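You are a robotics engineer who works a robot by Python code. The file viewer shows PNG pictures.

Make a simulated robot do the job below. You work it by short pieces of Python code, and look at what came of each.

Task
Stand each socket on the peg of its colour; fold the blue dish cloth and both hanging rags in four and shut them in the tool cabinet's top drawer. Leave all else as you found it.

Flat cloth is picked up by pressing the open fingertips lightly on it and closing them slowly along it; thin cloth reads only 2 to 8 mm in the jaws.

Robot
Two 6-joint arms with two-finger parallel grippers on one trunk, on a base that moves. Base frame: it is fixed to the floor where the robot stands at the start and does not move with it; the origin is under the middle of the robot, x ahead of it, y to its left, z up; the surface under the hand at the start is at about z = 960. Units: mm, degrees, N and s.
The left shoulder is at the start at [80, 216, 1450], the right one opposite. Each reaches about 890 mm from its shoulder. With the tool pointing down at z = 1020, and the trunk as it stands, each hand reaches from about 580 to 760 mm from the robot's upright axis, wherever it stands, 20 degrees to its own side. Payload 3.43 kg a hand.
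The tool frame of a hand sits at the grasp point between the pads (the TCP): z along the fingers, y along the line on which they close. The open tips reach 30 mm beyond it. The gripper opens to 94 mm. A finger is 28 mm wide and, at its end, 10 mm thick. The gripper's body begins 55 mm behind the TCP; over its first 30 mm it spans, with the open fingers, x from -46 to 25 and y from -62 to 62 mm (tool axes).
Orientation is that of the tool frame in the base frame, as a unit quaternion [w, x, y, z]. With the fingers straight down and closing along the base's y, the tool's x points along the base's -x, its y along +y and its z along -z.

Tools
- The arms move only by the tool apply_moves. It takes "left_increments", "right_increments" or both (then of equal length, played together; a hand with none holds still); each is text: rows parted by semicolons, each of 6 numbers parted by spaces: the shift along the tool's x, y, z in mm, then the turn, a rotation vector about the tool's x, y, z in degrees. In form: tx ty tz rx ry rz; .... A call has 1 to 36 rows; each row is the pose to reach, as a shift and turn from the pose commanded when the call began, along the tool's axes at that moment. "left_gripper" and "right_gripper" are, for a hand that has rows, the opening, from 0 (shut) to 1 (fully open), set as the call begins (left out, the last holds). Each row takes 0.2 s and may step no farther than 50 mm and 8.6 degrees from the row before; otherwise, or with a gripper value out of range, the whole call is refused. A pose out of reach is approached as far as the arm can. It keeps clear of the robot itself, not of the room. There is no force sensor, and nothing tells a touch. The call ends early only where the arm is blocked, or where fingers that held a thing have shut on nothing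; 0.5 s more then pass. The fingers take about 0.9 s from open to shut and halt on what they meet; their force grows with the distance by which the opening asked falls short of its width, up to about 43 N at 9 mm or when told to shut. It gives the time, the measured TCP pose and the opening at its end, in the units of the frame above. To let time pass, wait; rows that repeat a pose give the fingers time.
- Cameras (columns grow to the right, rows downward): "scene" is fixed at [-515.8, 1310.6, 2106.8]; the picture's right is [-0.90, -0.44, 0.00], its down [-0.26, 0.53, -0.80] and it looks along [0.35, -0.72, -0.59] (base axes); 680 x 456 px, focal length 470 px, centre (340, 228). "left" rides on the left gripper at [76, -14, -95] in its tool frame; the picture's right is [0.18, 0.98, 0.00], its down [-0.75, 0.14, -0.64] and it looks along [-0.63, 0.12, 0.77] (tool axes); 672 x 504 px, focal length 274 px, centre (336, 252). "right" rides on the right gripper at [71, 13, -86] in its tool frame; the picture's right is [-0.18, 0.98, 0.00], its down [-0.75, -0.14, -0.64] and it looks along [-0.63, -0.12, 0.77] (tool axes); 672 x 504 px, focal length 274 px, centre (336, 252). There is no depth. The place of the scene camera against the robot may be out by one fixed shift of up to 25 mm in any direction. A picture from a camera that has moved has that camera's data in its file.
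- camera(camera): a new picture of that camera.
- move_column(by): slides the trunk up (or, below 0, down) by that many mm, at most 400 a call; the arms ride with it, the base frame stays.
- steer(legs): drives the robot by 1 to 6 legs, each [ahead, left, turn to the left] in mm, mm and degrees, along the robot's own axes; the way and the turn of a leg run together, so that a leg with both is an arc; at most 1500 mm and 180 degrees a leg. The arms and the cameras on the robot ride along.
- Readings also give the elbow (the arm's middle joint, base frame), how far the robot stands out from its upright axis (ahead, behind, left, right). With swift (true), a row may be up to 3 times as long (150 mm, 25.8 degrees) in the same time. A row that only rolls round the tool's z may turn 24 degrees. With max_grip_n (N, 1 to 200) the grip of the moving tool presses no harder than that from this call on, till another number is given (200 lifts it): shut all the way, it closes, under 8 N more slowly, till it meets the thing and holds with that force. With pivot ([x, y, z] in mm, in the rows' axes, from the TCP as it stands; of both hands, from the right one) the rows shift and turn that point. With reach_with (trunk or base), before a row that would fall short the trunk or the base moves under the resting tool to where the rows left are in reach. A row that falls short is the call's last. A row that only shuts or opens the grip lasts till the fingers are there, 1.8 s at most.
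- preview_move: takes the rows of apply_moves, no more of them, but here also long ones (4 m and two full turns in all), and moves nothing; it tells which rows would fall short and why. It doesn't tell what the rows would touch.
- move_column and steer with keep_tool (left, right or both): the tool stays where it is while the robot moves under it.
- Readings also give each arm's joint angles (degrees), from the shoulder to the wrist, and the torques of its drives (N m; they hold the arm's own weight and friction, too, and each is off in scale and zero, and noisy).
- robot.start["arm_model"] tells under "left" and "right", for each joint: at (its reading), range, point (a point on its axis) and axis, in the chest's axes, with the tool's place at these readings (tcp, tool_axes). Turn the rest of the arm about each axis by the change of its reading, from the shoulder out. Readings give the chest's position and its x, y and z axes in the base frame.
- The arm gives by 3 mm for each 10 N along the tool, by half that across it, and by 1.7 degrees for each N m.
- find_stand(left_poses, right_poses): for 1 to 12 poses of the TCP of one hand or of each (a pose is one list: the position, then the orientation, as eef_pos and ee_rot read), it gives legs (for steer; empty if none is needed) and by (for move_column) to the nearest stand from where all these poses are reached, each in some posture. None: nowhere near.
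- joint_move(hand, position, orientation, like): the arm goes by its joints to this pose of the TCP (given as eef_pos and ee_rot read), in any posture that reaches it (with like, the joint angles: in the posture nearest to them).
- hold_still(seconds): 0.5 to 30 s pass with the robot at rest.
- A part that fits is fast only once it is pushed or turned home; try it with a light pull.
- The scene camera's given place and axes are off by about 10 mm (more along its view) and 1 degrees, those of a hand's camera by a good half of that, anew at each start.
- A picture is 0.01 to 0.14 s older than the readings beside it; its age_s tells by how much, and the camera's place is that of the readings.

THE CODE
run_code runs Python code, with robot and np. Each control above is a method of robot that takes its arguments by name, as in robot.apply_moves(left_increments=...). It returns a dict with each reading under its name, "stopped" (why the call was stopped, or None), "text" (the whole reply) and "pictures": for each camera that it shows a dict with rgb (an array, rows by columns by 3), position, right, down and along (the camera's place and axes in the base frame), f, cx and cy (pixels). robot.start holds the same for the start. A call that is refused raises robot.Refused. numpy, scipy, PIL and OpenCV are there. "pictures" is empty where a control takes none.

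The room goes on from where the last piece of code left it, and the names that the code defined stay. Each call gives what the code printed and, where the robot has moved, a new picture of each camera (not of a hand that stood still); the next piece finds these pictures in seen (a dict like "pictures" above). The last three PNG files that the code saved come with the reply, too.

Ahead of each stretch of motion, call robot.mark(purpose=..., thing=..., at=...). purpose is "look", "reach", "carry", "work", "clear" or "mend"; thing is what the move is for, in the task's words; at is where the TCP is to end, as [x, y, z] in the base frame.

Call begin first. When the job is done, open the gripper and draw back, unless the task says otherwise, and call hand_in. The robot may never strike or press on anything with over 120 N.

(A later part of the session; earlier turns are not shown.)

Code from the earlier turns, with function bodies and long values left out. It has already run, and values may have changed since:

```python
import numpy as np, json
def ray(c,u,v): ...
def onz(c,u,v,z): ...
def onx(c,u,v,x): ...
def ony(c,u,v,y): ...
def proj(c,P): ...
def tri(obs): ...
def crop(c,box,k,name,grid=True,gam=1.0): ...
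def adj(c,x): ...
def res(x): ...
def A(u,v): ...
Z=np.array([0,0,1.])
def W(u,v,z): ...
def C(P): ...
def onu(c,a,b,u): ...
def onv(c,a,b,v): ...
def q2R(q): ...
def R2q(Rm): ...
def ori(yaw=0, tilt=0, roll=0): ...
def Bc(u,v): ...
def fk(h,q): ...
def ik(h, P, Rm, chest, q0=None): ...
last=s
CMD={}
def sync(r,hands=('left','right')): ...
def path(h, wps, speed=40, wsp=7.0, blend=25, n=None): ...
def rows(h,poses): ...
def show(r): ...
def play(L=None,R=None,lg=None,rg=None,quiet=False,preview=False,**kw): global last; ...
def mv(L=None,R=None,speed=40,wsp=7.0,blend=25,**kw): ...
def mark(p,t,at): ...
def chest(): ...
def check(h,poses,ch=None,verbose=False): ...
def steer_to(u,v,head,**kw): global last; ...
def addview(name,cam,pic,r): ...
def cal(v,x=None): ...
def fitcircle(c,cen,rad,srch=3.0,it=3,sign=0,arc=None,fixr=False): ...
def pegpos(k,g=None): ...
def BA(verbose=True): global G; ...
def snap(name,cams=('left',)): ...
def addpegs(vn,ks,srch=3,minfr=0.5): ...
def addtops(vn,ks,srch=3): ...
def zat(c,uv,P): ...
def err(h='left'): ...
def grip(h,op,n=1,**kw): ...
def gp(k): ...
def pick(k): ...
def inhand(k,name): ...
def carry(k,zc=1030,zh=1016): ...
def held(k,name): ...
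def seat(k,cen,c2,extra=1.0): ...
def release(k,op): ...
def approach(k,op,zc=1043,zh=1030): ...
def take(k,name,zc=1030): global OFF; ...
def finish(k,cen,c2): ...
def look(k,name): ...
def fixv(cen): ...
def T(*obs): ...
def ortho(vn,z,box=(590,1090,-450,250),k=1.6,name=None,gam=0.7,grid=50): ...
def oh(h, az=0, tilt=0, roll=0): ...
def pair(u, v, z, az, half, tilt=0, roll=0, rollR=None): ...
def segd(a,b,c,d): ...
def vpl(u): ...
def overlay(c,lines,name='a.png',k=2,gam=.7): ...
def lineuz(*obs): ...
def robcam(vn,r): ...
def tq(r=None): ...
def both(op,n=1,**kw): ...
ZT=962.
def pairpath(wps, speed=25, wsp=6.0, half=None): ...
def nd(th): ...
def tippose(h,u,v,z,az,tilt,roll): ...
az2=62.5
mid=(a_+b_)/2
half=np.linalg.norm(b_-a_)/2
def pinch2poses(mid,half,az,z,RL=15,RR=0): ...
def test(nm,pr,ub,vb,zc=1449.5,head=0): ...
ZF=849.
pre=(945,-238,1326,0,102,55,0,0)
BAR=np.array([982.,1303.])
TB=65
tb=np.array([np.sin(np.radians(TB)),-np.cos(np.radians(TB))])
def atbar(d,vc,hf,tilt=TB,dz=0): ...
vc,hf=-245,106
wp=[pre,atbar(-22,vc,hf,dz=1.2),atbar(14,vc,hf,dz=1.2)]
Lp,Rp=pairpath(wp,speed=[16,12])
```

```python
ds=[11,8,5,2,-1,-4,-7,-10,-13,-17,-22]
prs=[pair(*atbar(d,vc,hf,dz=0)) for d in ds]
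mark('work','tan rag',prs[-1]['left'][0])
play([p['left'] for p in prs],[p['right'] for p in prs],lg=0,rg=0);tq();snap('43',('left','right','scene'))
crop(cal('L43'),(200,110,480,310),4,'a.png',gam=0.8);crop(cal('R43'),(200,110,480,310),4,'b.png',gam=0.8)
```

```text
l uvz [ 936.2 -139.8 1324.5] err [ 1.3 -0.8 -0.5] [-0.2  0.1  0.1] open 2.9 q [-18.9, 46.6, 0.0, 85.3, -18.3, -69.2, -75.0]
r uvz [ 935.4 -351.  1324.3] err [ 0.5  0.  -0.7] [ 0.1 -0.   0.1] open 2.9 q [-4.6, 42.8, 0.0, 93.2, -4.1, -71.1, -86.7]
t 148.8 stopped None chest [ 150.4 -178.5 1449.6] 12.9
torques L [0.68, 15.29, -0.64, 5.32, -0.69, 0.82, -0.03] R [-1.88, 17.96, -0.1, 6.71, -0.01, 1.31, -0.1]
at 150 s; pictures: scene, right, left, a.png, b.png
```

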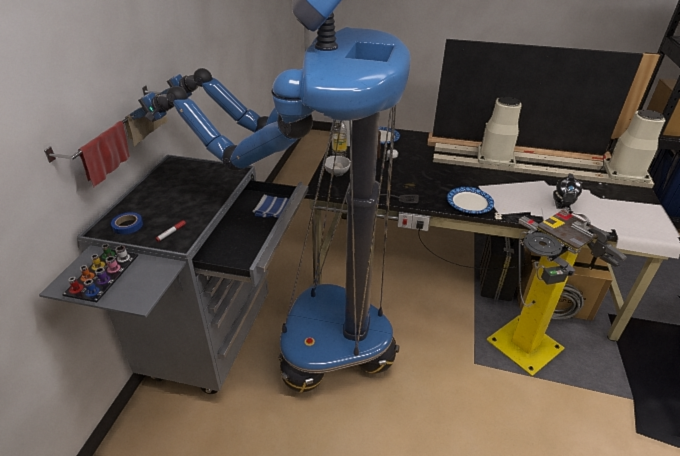

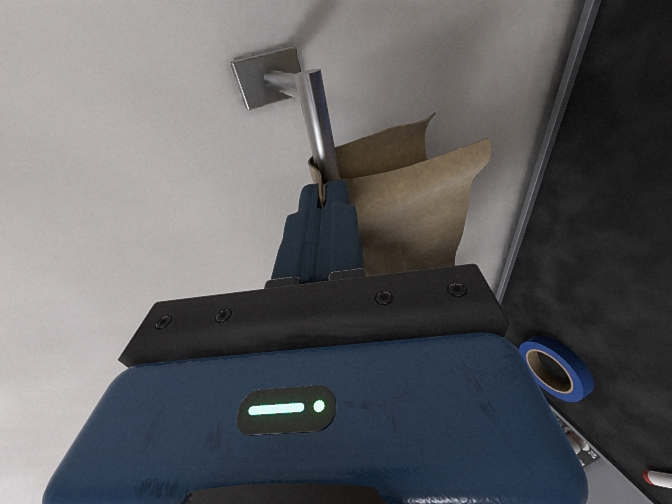

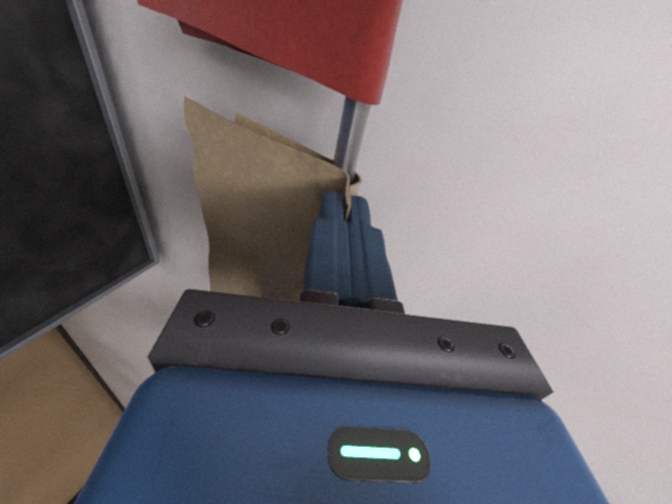

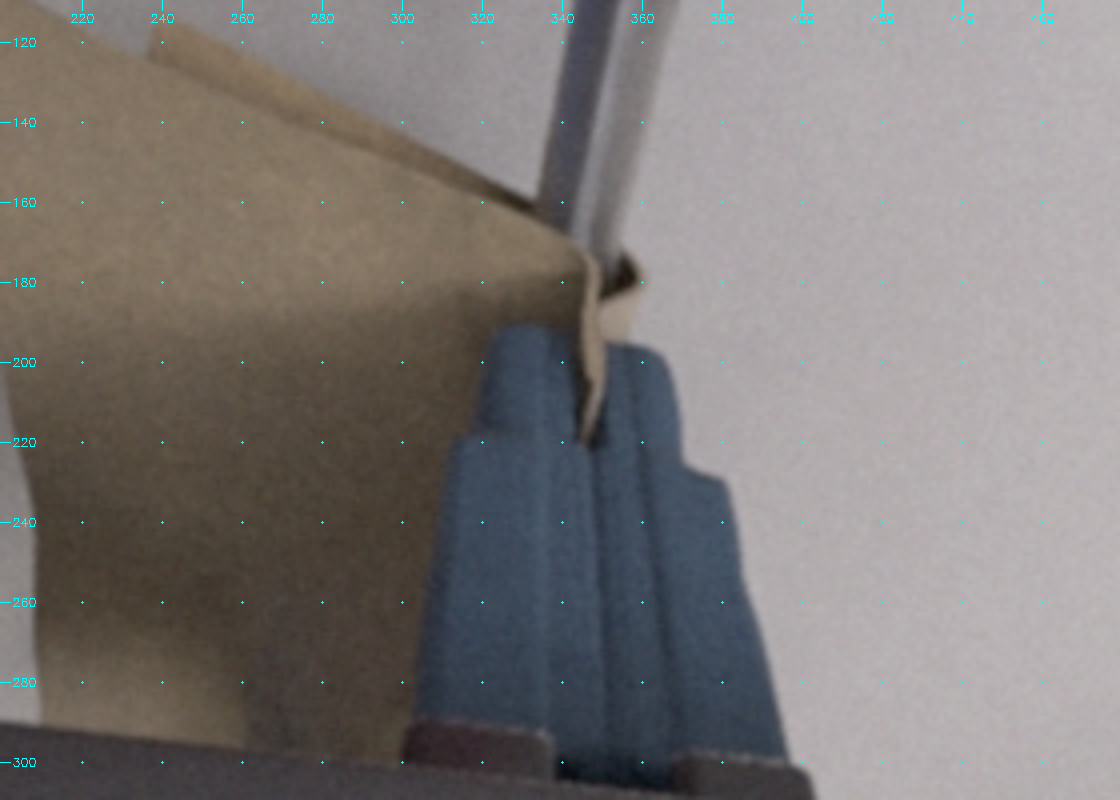

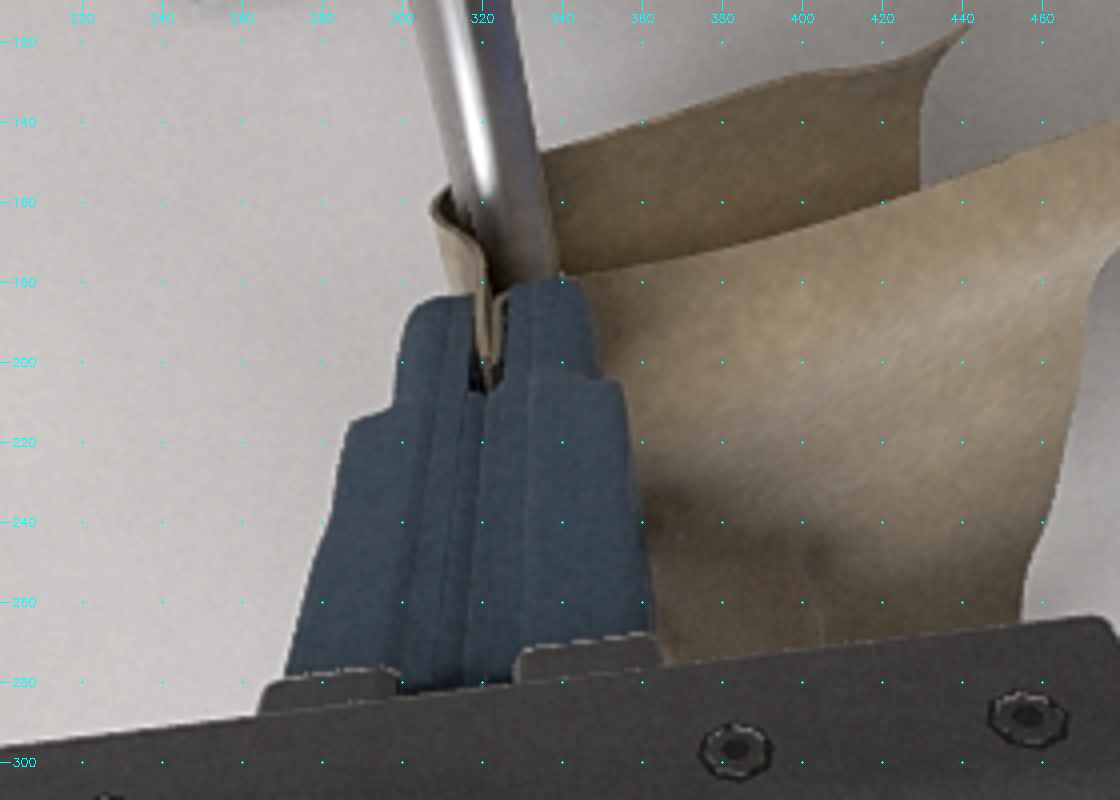

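```python
th=28;n_,d_=nd(th);c0=np.array([772,-205.]);e0=c0+92*n_
cur=atbar(-22,vc,hf)
top=(*e0,1102,-th,hf,28,0,0)
wp=[cur,(935,vc,1355,0,hf,64,0,0),(895,vc,1398,0,hf,62,0,0),(862,vc,1385,0,hf,58,0,0),(850,vc,1280,-8,hf,48,0,0),(e0[0],e0[1],1150,-th+3,hf,32,0,0),top]
Lp,Rp=pairpath(wp,speed=[20,22,22,35,35,22]);check('left',Lp);check('right',Rp)
r=play(Lp,Rp,preview=True);assert 'every row' in r['text']
mark('carry','tan rag',Lp[-1][0])
play(Lp,Rp,lg=0,rg=0,max_grip_n=30);snap('44',('left','right','scene'))
crop(cal('S44'),(120,110,270,230),8,'a.png',gam=0.7)
```

```text
left n 16 worst 0.0 min [ -21.6   41.4    0.    66.8  -18.5  -97.6 -103.3] max [-13.7  50.    0.  105.    6.7 -72.9 -76.1]
right n 16 worst 0.0 min [ -12.4   29.2    0.    96.   -19.4 -105.5  -87.8] max [ -4.8  47.2   0.  113.6  -4.5 -75.  -57.5]
every row is in reach
l uvz [ 891.1 -148.9 1128.5] err [ 0.6 -0.9  0. ] [ 0.   0.3 -0.1] open 2.6 q [-13.8, 45.9, 0.0, 66.5, 6.8, -85.3, -103.2]
r uvz [ 791.  -335.5 1128.1] err [-0.1 -0.4 -0.4] [-0.  -0.1  0.3] open 2.9 q [-12.2, 29.1, 0.0, 97.3, -18.2, -103.5, -57.8]
t 153.4 stopped None chest [ 150.4 -178.7 1449.6] 12.9
at 155 s; pictures: scene, right, left, a.png
```

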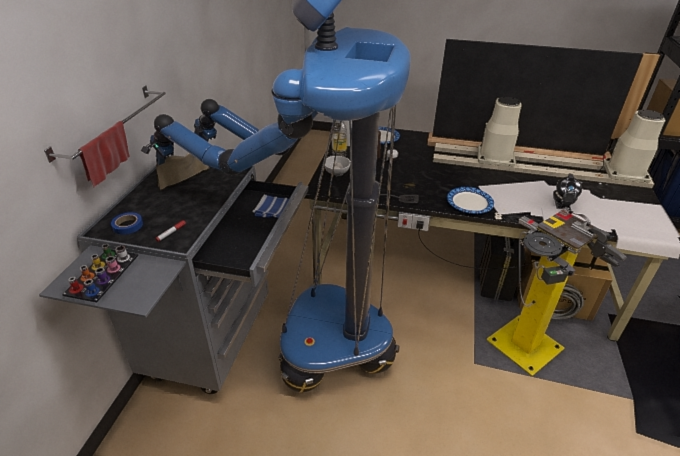

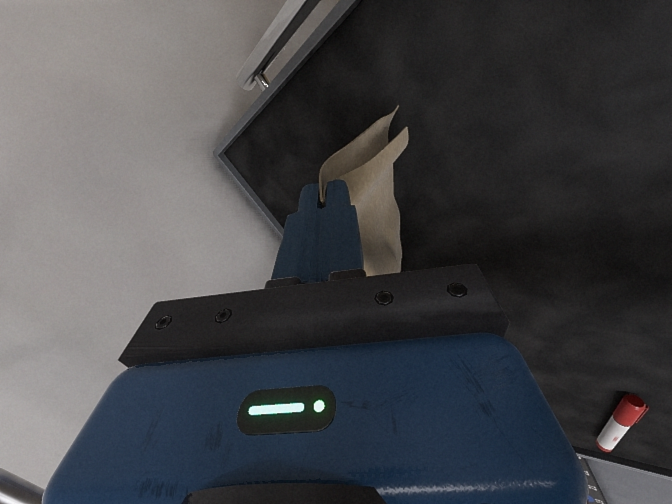

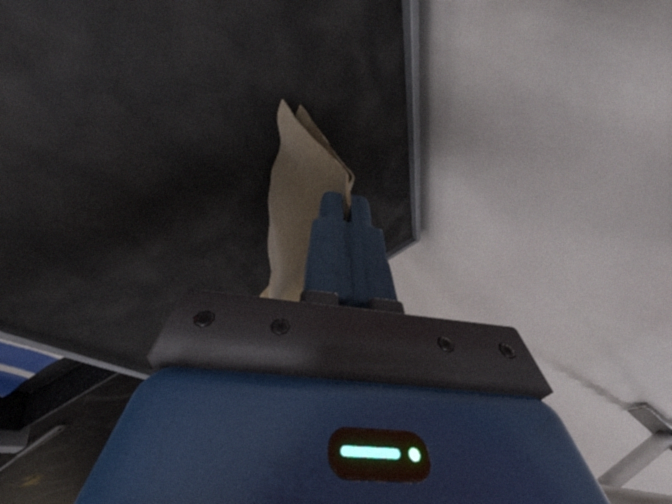

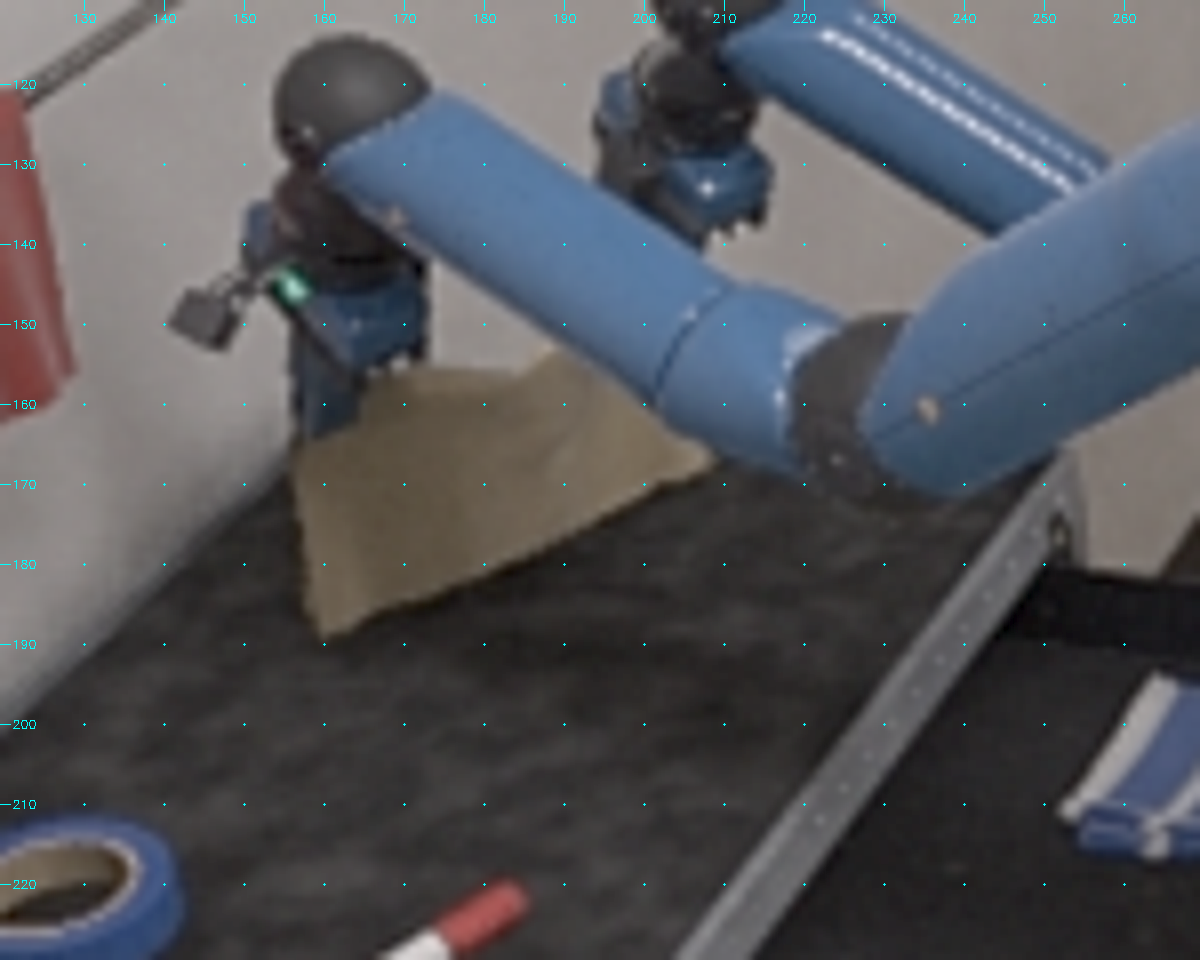

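```python
P,e=T(('L44',282,99),('S44',160,189.5));print(P,e,T(('R44',407,126),('L44',259,297)))
def laytop(top,Lh,hf,stroke=158):
    e0=np.array(top[:2]);zt=ZT+Lh;az=top[3];n_,_=nd(-az)
    wp=[top,(*(e0-4*n_),zt-6,az,hf,28,0,0),(*(e0-58*n_),zt-30,az,hf,30,0,0),(*(e0-(stroke-21)*n_),ZT+24,az,hf,36,0,0),(*(e0-stroke*n_),ZT+12,az,hf,38,0,0)]
    Lp,Rp=pairpath(wp,speed=[12,16,20,12]);a=check('left',Lp);b=check('right',Rp);assert max(a,b)<1.5
    return wp,Lp,Rp
Lh=top[2]-P[2];print(Lh);assert 105<Lh<140
hf=107.5
wp,Lp,Rp=laytop(top,Lh,hf)
mark('work','tan rag',Lp[-1][0]);play(Lp,Rp);snap('45',('left','right','scene'))
```

```text
[ 924.4 -137.2  971.4] [-0.5  1.3 -0.3  0.1] (array([ 797.1, -341. ,  974.5]), array([ 1.5, -0.2,  0.9, -0. ]))
130.60564345374826
left n 13 worst 0.0 min [ -13.5    9.4    0.    67.4    6.8  -85.9 -111.3] max [  -6.8   44.2    0.    98.2   13.6  -72.  -103.6]
right n 13 worst 0.0 min [ -32.3    2.     0.    97.3  -32.4 -102.4  -56.9] max [-12.6  27.8   0.  107.4 -18.3 -88.5 -34.9]
l uvz [747.6 -71.1 997.9] err [-0.3 -0.7  0.3] [ 0.1  0.4 -0.1] open 2.6 q [-7.0, 9.7, 0.0, 98.1, 13.4, -72.6, -111.1]
r uvz [ 646.3 -260.9  998.2] err [-0.7 -0.6  0.6] [0.  0.  0.1] open 2.9 q [-32.1, 1.9, 0.0, 107.7, -32.2, -88.6, -35.2]
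t 158.7 stopped None chest [ 149.6 -178.2 1449.6] 12.9
at 159 s; pictures: scene, right, left
```

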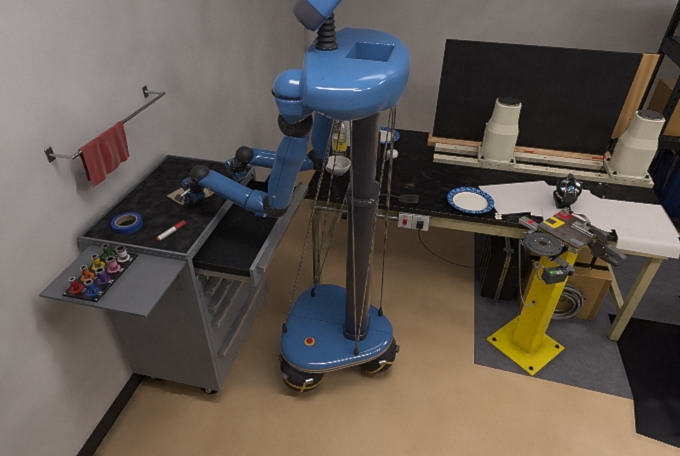

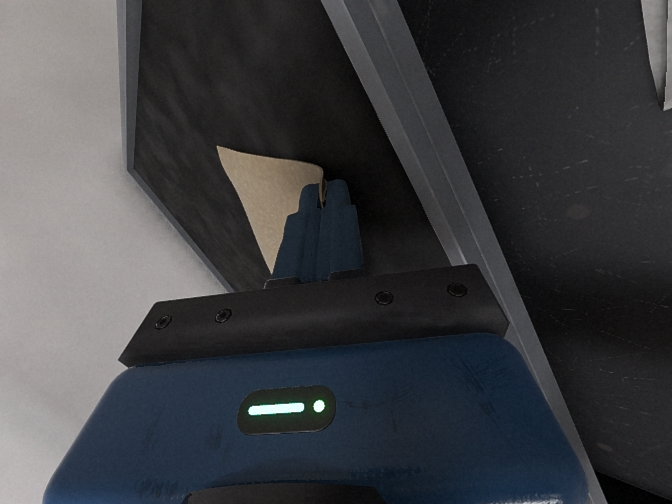

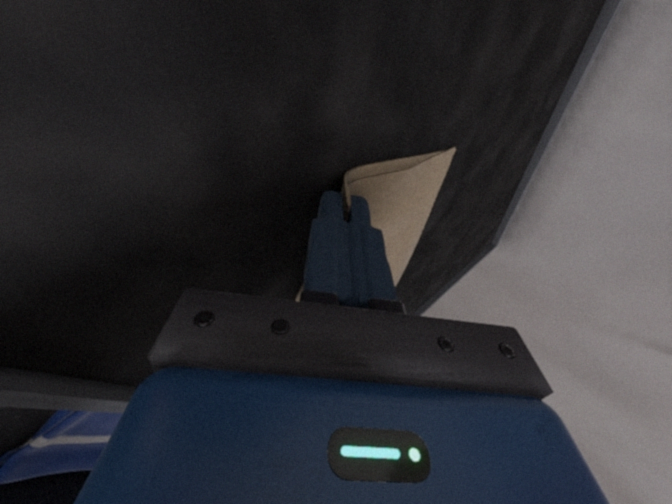

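```python
def off_and_swing(end,thing,c1,hf2=58):
    az=end[3];n_,_=nd(-az);e1=np.array(end[:2]);hf=end[4]
    wp2=[end,(*(e1-20*n_),end[2]+26,az,hf,36,0,0),(*(e1-5*n_),ZT+70,az+15,hf-4,22,4,0),(*c1,ZT+65,az+90,hf2,0,17,0)]
    Lp,Rp=pairpath(wp2,speed=[14,30,40],wsp=7.5);a=check('left',Lp);b=check('right',Rp);assert max(a,b)<1.5
    r=play(Lp,Rp,preview=True);assert 'every row' in r['text']
    mark('clear',thing,Lp[2][0]);both(14,quiet=True,max_grip_n=200)
    play(Lp[:3],Rp[:3],quiet=True)
    mark('reach',thing,Lp[-1][0]-Z*65);play(Lp[3:],Rp[3:],lg=64,rg=64)
off_and_swing(wp[-1],'tan rag',np.array(wp[-1][:2])+55*n_);snap('46',('left','right','scene'))
bx=(600,940,-400,0)
ortho('L46',963,box=bx,k=2.5,name='a.png',grid=20);ortho('R46',963,box=bx,k=2.5,name='b.png',grid=20);
```

```text
left n 16 worst 0.0 min [ -22.9    9.1    0.    99.2    0.7 -107.5 -110.8] max [ -6.5  20.9   0.  105.9  13.2 -75.2  -4.5]
right n 16 worst 0.0 min [ -33.     2.1    0.    55.9  -31.9 -105.5 -136.1] max [-13.   46.8   0.  113.9   3.  -91.3 -35.6]
every row is in reach
l uvz [ 703.8 -169.2 1055. ] err [ 0.5 -0.7 -0.7] [0.1 0.3 0.1] open 63.6 q [-23.1, 21.1, 0.0, 99.0, 1.4, -103.4, -4.3]
r uvz [ 813.8 -226.9 1057.2] err [0.3 0.2 0.2] [-0.1  0.4  0.2] open 64.3 q [-15.9, 47.0, 0.0, 55.5, 0.0, -103.0, -136.2]
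t 163.4 stopped None chest [ 150.3 -178.2 1449.6] 12.9
at 163 s; pictures: scene, right, left, a.png, b.png
```

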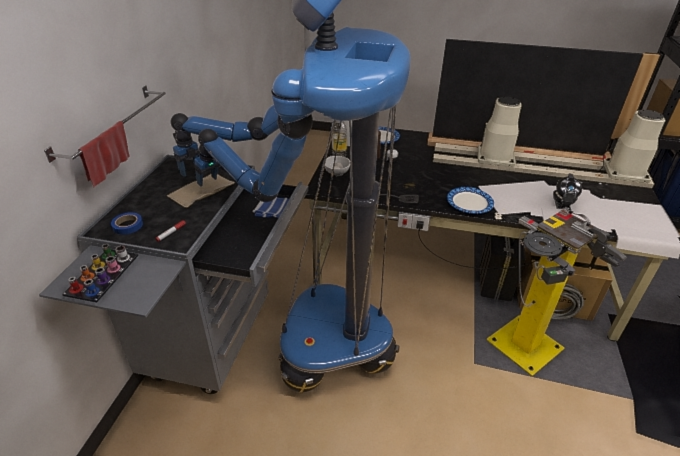

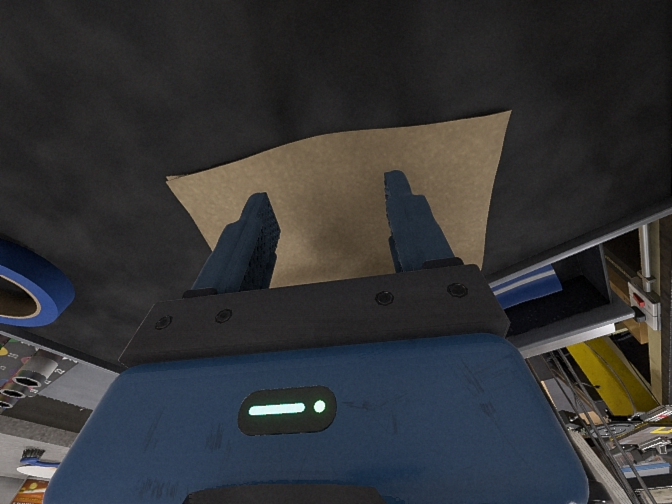

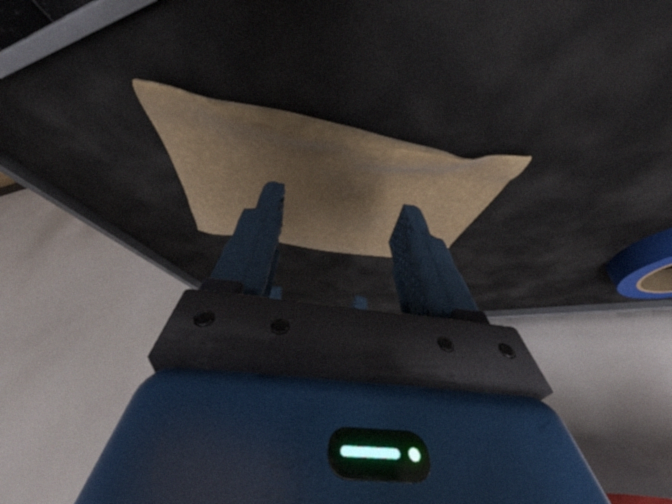

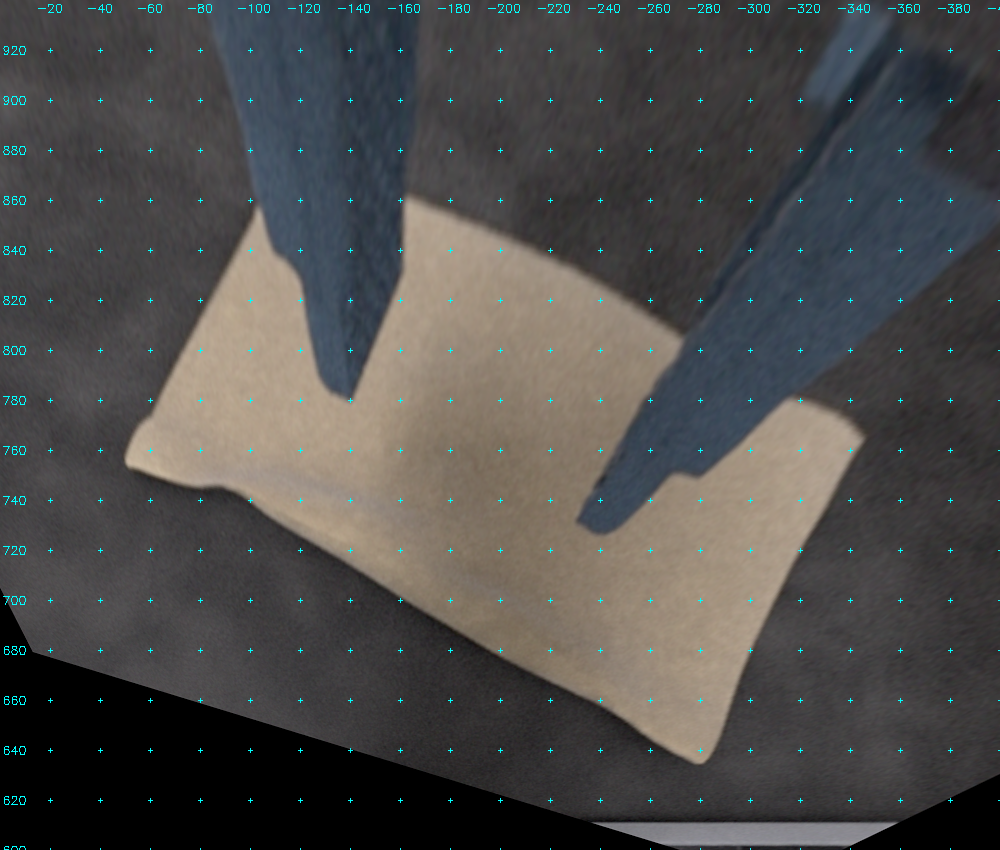

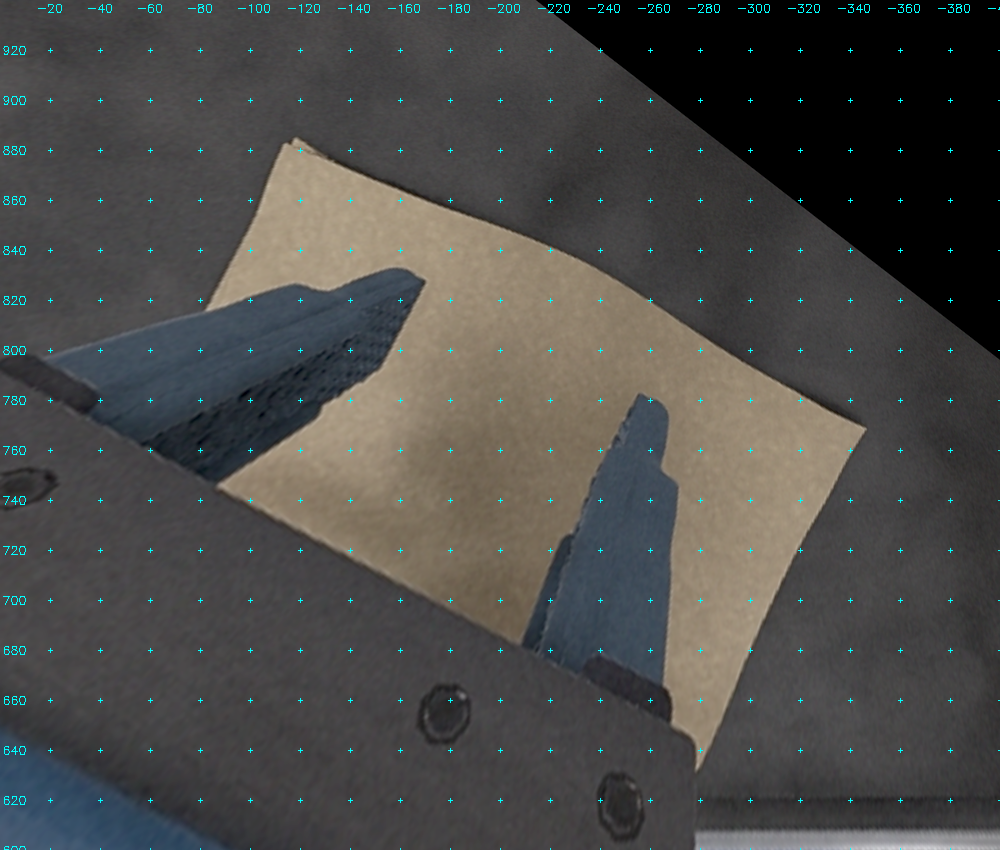

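```python
def pinch2(thing,cre,far,thd,in1,in2,RL,name,z=960.3):
    global mid,half,az2
    n_,d_=nd(thd);az2=90-thd
    a_=np.array(cre,float)+in1*n_;b_=np.array(far,float)-in2*n_
    mid=(a_+b_)/2;half=np.linalg.norm(b_-a_)/2;print(mid,half)
    gl,gr=pinch2poses(mid,half,az2,z,RL)
    test('p2',{'left':gl,'right':gr},*C(last['chest position'])[:2])
    Lp=path('left',[(gl[0]+Z*14,gl[1]),gl],speed=[28,7],blend=0,n=5);Rp=path('right',[(gr[0]+Z*14,gr[1]),gr],speed=[28,7],blend=0,n=5)
    r=play(Lp,Rp,preview=True);assert 'every row' in r['text']
    mark('reach',thing,gl[0]);play(Lp,Rp);snap(name+'a',('left','right'))
    assert 1.5<err('left')[2]<5 and 1.5<err('right')[2]<5
    mark('work',thing,gl[0]);both(0,max_grip_n=7);snap(name,('left','right'))
    crop(cal('L'+name),(200,110,480,310),4,'a.png',gam=0.7);crop(cal('R'+name),(200,110,480,310),4,'b.png',gam=0.7)
RL=16
pinch2('tan rag',(696,-167),(834,-234.5),26.5,18,27,RL,'47',z=960.5)
```

```text
[ 761.  -198.7] 54.31278282840231
p2 | l e0 q[-23, 19, 91, 1, -94, -3] | r e0 q[-16, 46, 46, 0, -92, -137] | arms 119 rods 187 wrists [[654, -146, 1190], [810, -223, 1196]]
every row is in reach
l uvz [ 704.6 -171.6  995.2] err [-0.4 -0.8  2.2] [-0.  -0.2 -0.1] open 63.6 q [-23.4, 18.8, 0.0, 91.1, 0.8, -93.8, -3.0]
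r uvz [ 808.8 -222.8  993.4] err [-0.8  0.2  2.9] [ 0.   0.1 -0.1] open 64.3 q [-16.4, 46.0, 0.0, 45.8, 0.1, -91.9, -137.0]
t 164.9 stopped None chest [ 148.3 -178.6 1449.8] 12.9
l uvz [ 704.6 -171.1  995.5] err [-0.4 -0.3  2.5] [-0.1 -0.2  0.1] open 11.8 q [-23.4, 18.8, 0.0, 91.2, 0.8, -93.8, -2.8]
r uvz [ 809.  -222.   993.6] err [-0.6  1.   3.1] [ 0.2 -0.2  0. ] open 13.9 q [-16.4, 45.8, 0.0, 46.3, 0.2, -91.9, -137.1]
t 169.4 stopped None chest [ 148.4 -178.1 1449.6] 12.9
at 170 s; pictures: scene, right, left, a.png, b.png
```

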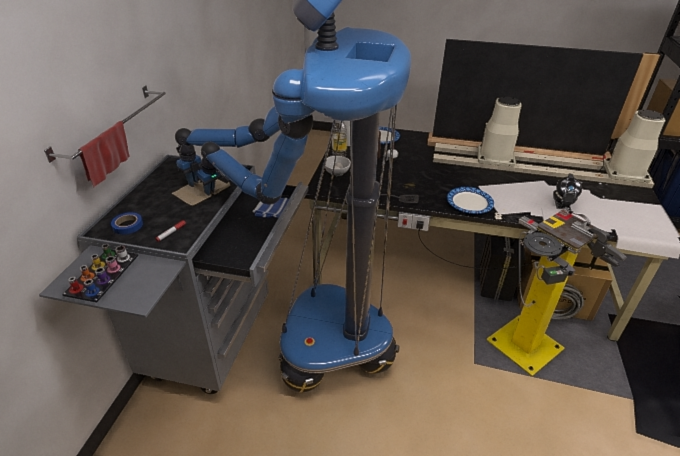

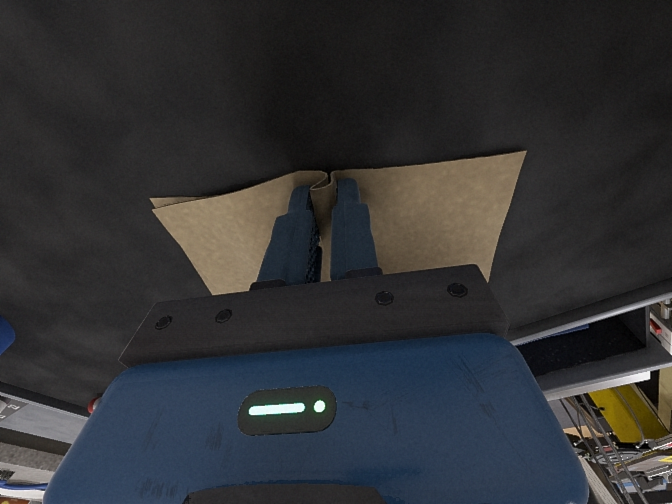

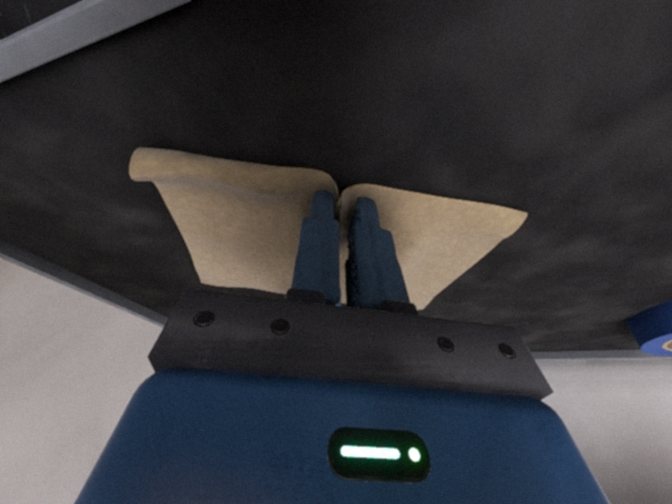

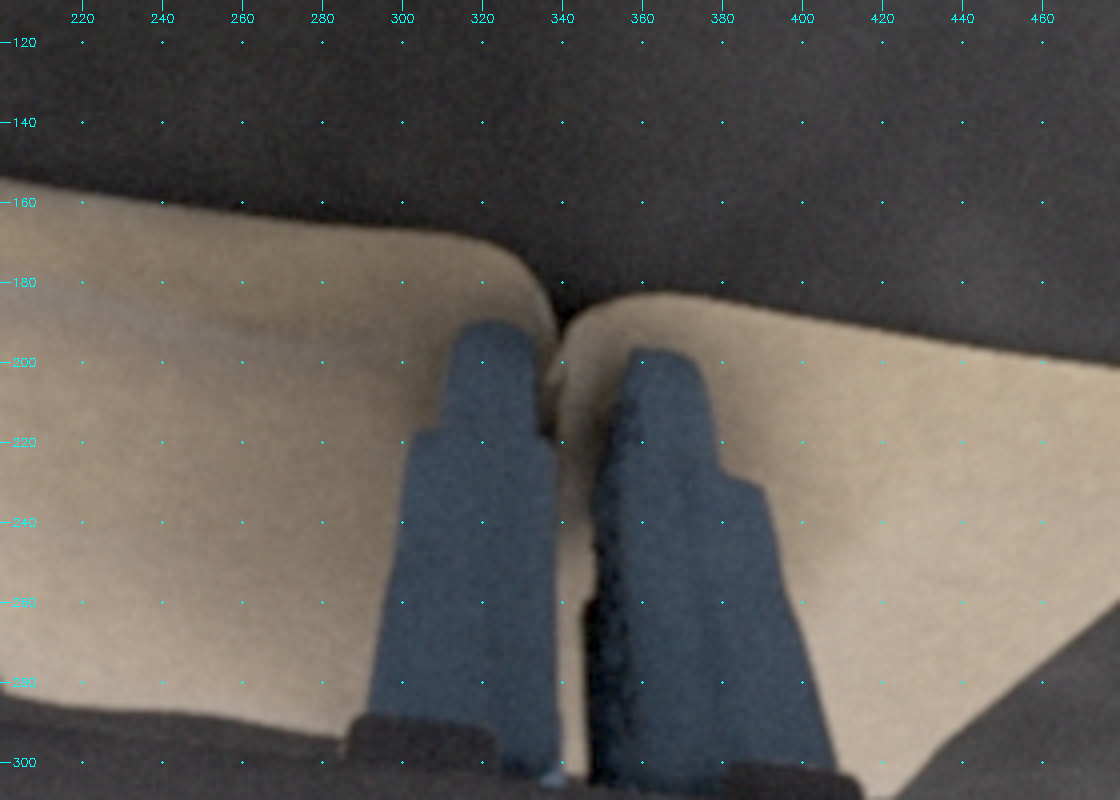

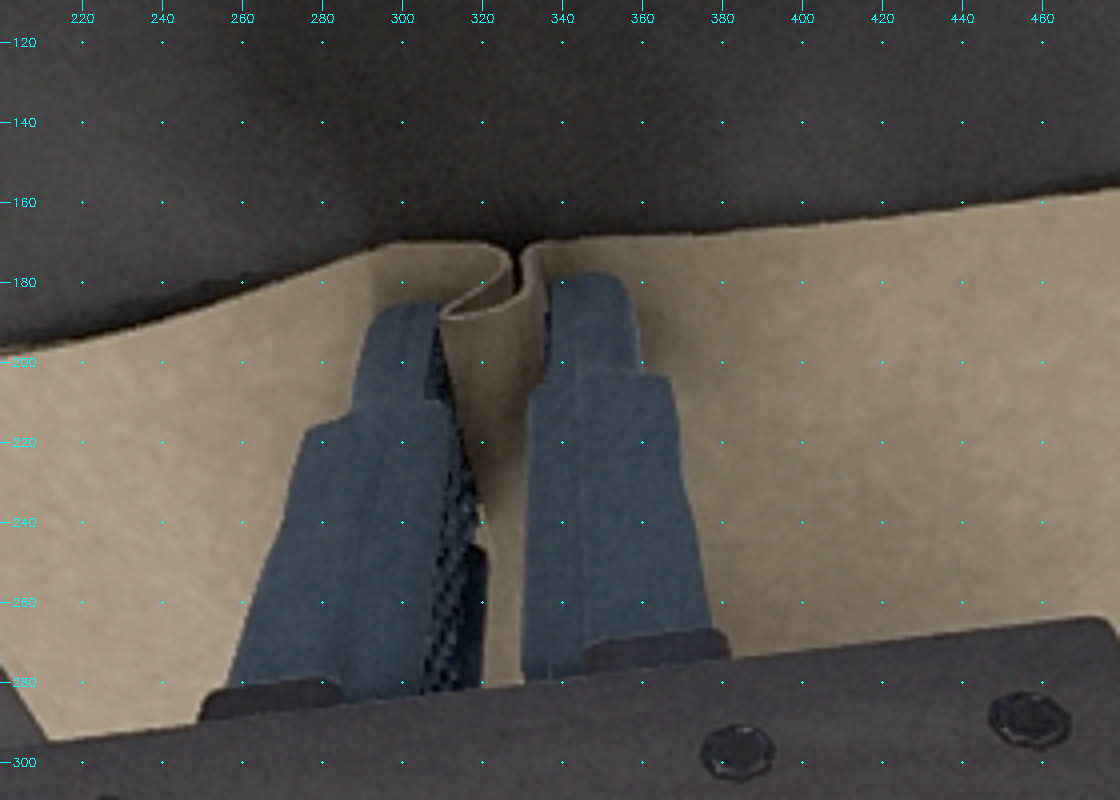

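```python
def carry_wps(VS,hang):
    st=(*mid,962,az2,half,0,RL,0);zc=984+hang
    A_=[st,(*mid,990,az2,half,2,RL,0),(mid[0]-5,mid[1],zc-35,az2-12,half,13,RL,0),(710,mid[1]+.35*(VS-mid[1]),zc+3,25,half,24,RL,0)]
    B_=[A_[-1],(645,mid[1]+.75*(VS-mid[1]),zc+3,0,half,27,RL,0),(584,VS,zc,0,half,28,RL,0),(578,VS,zc-45,0,half,22,RL,0),(591,VS,ZF+hang+16,0,half,9,RL,0)]
    return A_,B_
VS=-100
A_,B_=carry_wps(VS,115)
wp=A_+B_[1:]+[(500,VS,930,0,half,8,RL,0),(430,VS,871,0,half,3,RL,0)]
Lp,Rp=pairpath(wp,speed=30,wsp=7.5);check('left',Lp);check('right',Rp)
for i in list(range(0,len(Lp),4))+[-1]: test(str(i),{'left':Lp[i],'right':Rp[i]},150,-178.5)
play(Lp,Rp,preview=True);
```

```text
left n 24 worst 0.0 min [ -26.   -26.4    0.    94.    -9.1 -108.8  -84.3] max [ -3.4  21.5   0.  139.8  16.1 -89.9  -4.1]
right n 24 worst 0.0 min [ -51.6   -8.     0.    54.7  -19.7 -114.1 -136.6] max [-13.   43.9   0.  125.6   8.4 -96.9 -38.7]
0 | l e0 q[-24, 20, 94, -2, -98, -4] | r e0 q[-16, 44, 55, 2, -97, -137] | arms 118 rods 188 wrists [[650, -153, 1217], [804, -233, 1226]]
4 | l e0 q[-25, 19, 111, -9, -108, -30] | r e0 q[-14, 32, 91, 8, -108, -115] | arms 140 rods 184 wrists [[611, -142, 1294], [725, -272, 1302]]
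8 | l e0 q[-16, 10, 127, 2, -107, -62] | r e0 q[-25, 19, 115, -5, -109, -82] | arms 140 rods 173 wrists [[559, -56, 1306], [599, -225, 1315]]
12 | l e0 q[-5, -2, 140, 14, -109, -81] | r e0 q[-42, 11, 126, -20, -114, -59] | arms 140 rods 116 wrists [[491, 14, 1296], [487, -159, 1304]]
16 | l e0 q[-3, -3, 123, 16, -107, -82] | r e0 q[-38, 10, 110, -7, -110, -55] | arms 140 rods 121 wrists [[541, 19, 1214], [539, -154, 1223]]
20 | l e0 q[-4, -18, 125, 16, -98, -83] | r e0 q[-45, -2, 112, -6, -105, -46] | arms 140 rods 104 wrists [[469, 19, 1151], [468, -154, 1160]]
-1 | l e0 q[-5, -27, 121, 16, -90, -84] | r e0 q[-52, -8, 108, -2, -98, -38] | arms 140 rods 96 wrists [[418, 19, 1097], [418, -154, 1106]]
every row is in reach
at 170 s; pictures: scene
```

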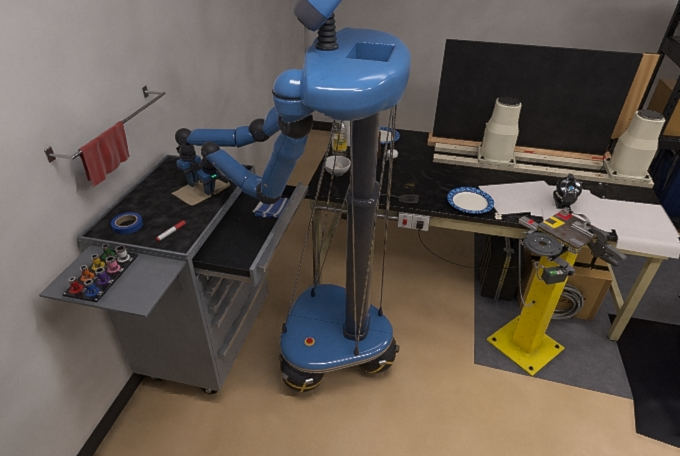

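```python
Lp,Rp=pairpath(A_,speed=[12,25,28],wsp=7)
mark('carry','tan rag',W(430,VS+half,900))
play([CMD['left']]+Lp,[CMD['right']]+Rp,lg=0,rg=0,max_grip_n=30)
snap('48',('left','right','scene'))
crop(cal('S48'),(150,120,290,230),8,'a.png',gam=0.7)
```

```text
l uvz [ 673.8 -113.2 1128.2] err [ 0.9 -0.8 -0.1] [ 0.1  0.2 -0. ] open 4.3 q [-21.1, 14.2, 0.0, 121.6, -5.5, -107.7, -50.4]
r uvz [ 721.7 -219.1 1129.6] err [-0.2 -0.5  0.2] [0.1 0.1 0.2] open 3.6 q [-18.5, 23.5, 0.0, 108.6, 2.9, -108.3, -95.2]
t 172.3 stopped None chest [ 150.4 -178.6 1449.6] 12.9
at 173 s; pictures: scene, right, left, a.png
```

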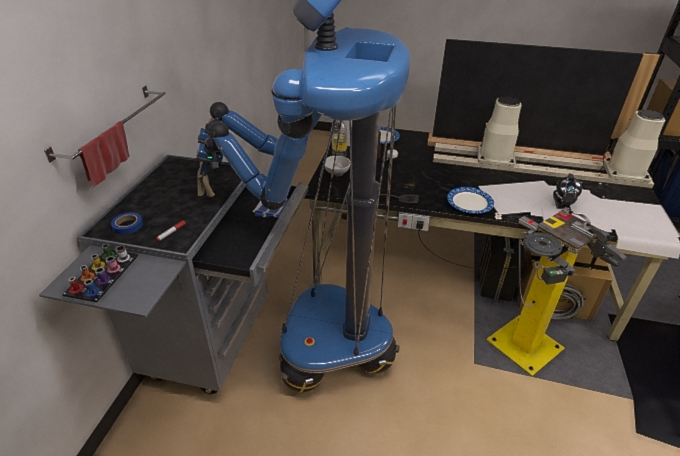

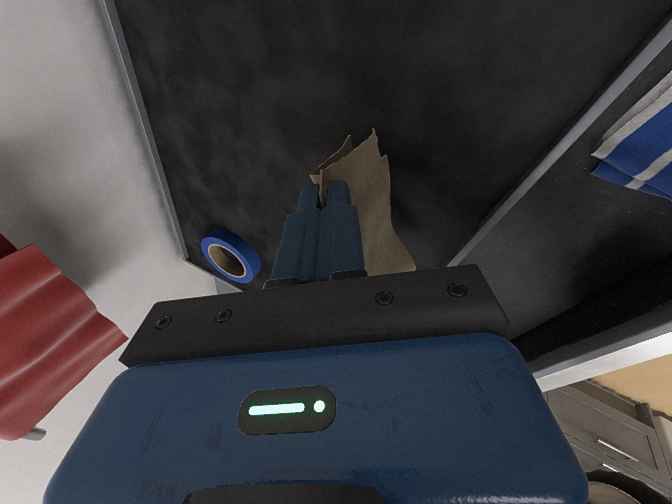

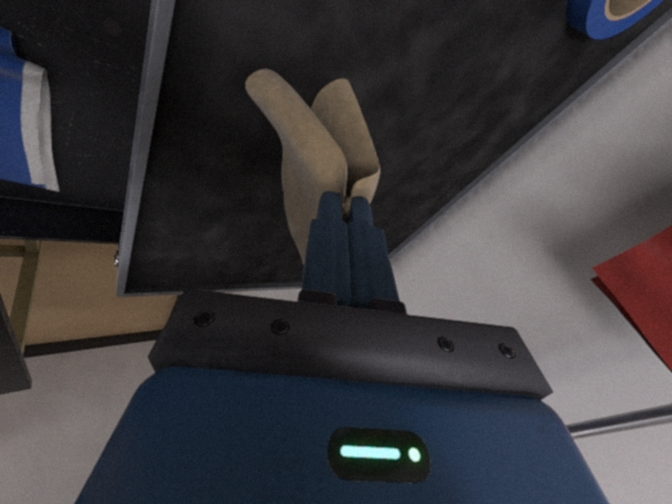

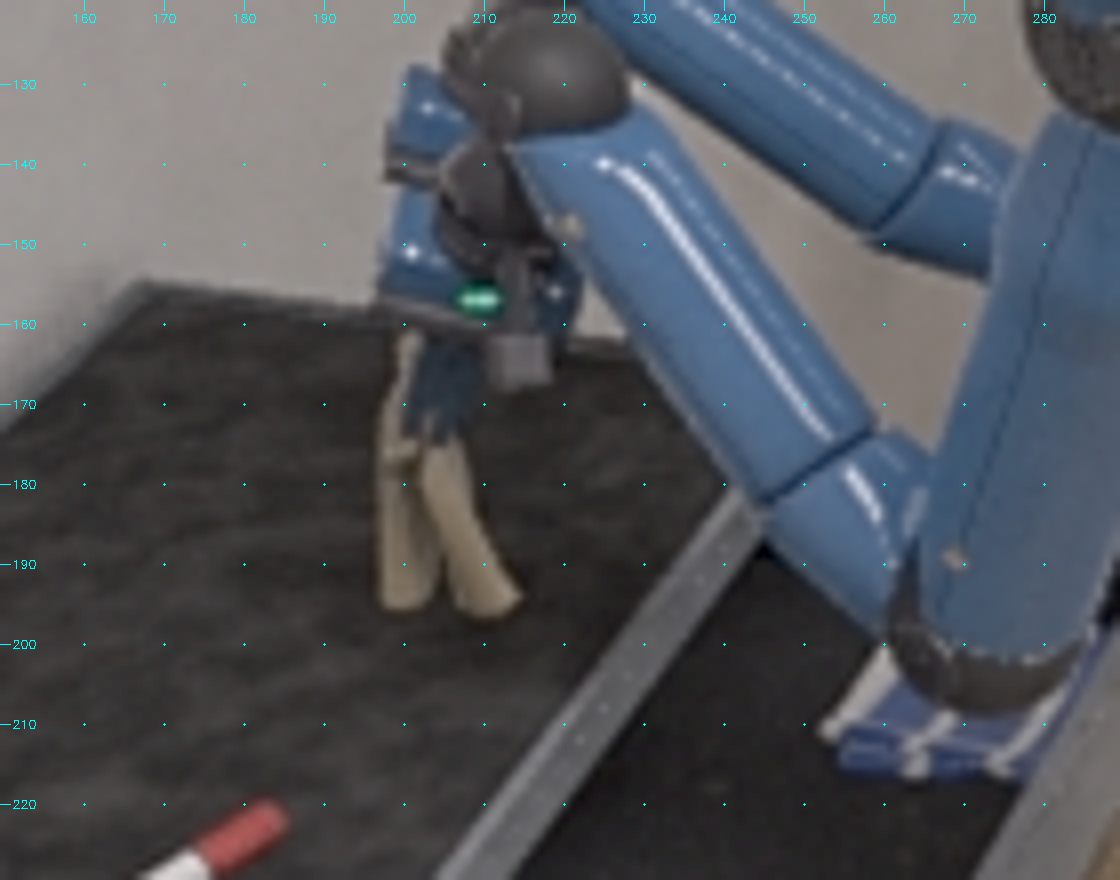

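```python
print('near',T(('L48',255,72),('S48',211.5,196.3)),'far',T(('L48',338,79),('S48',200,196)))
Lp,Rp=pairpath(B_,speed=[26,22,20,20],wsp=7)
r=play(Lp,Rp,preview=True);assert 'every row' in r['text']
play(Lp,Rp);snap('49',('left','right','scene'))
crop(cal('S49'),(180,160,300,260),9,'a.png',gam=0.6)
```

```text
near (array([ 654.6,  -99.2, 1003.4]), array([2.6, 0.4, 0.4, 0.1])) far (array([ 697.6,  -76.6, 1013.6]), array([-2.6, -1.4, -0.4, -0.2]))
every row is in reach
l uvz [ 586.4  -37.8 1008. ] err [-0.1 -0.3 -0.5] [-0.1  0.3  0.1] open 4.3 q [-3.3, -1.3, 0.0, 119.3, 16.3, -107.6, -81.5]
r uvz [ 585.4 -154.3 1010. ] err [-0.9  0.   0.4] [ 0.1  0.1 -0.1] open 3.6 q [-36.4, 10.6, 0.0, 106.6, -5.6, -109.9, -55.6]
t 176.3 stopped None chest [ 150.1 -178.3 1449.6] 12.9
at 177 s; pictures: scene, right, left, a.png
```

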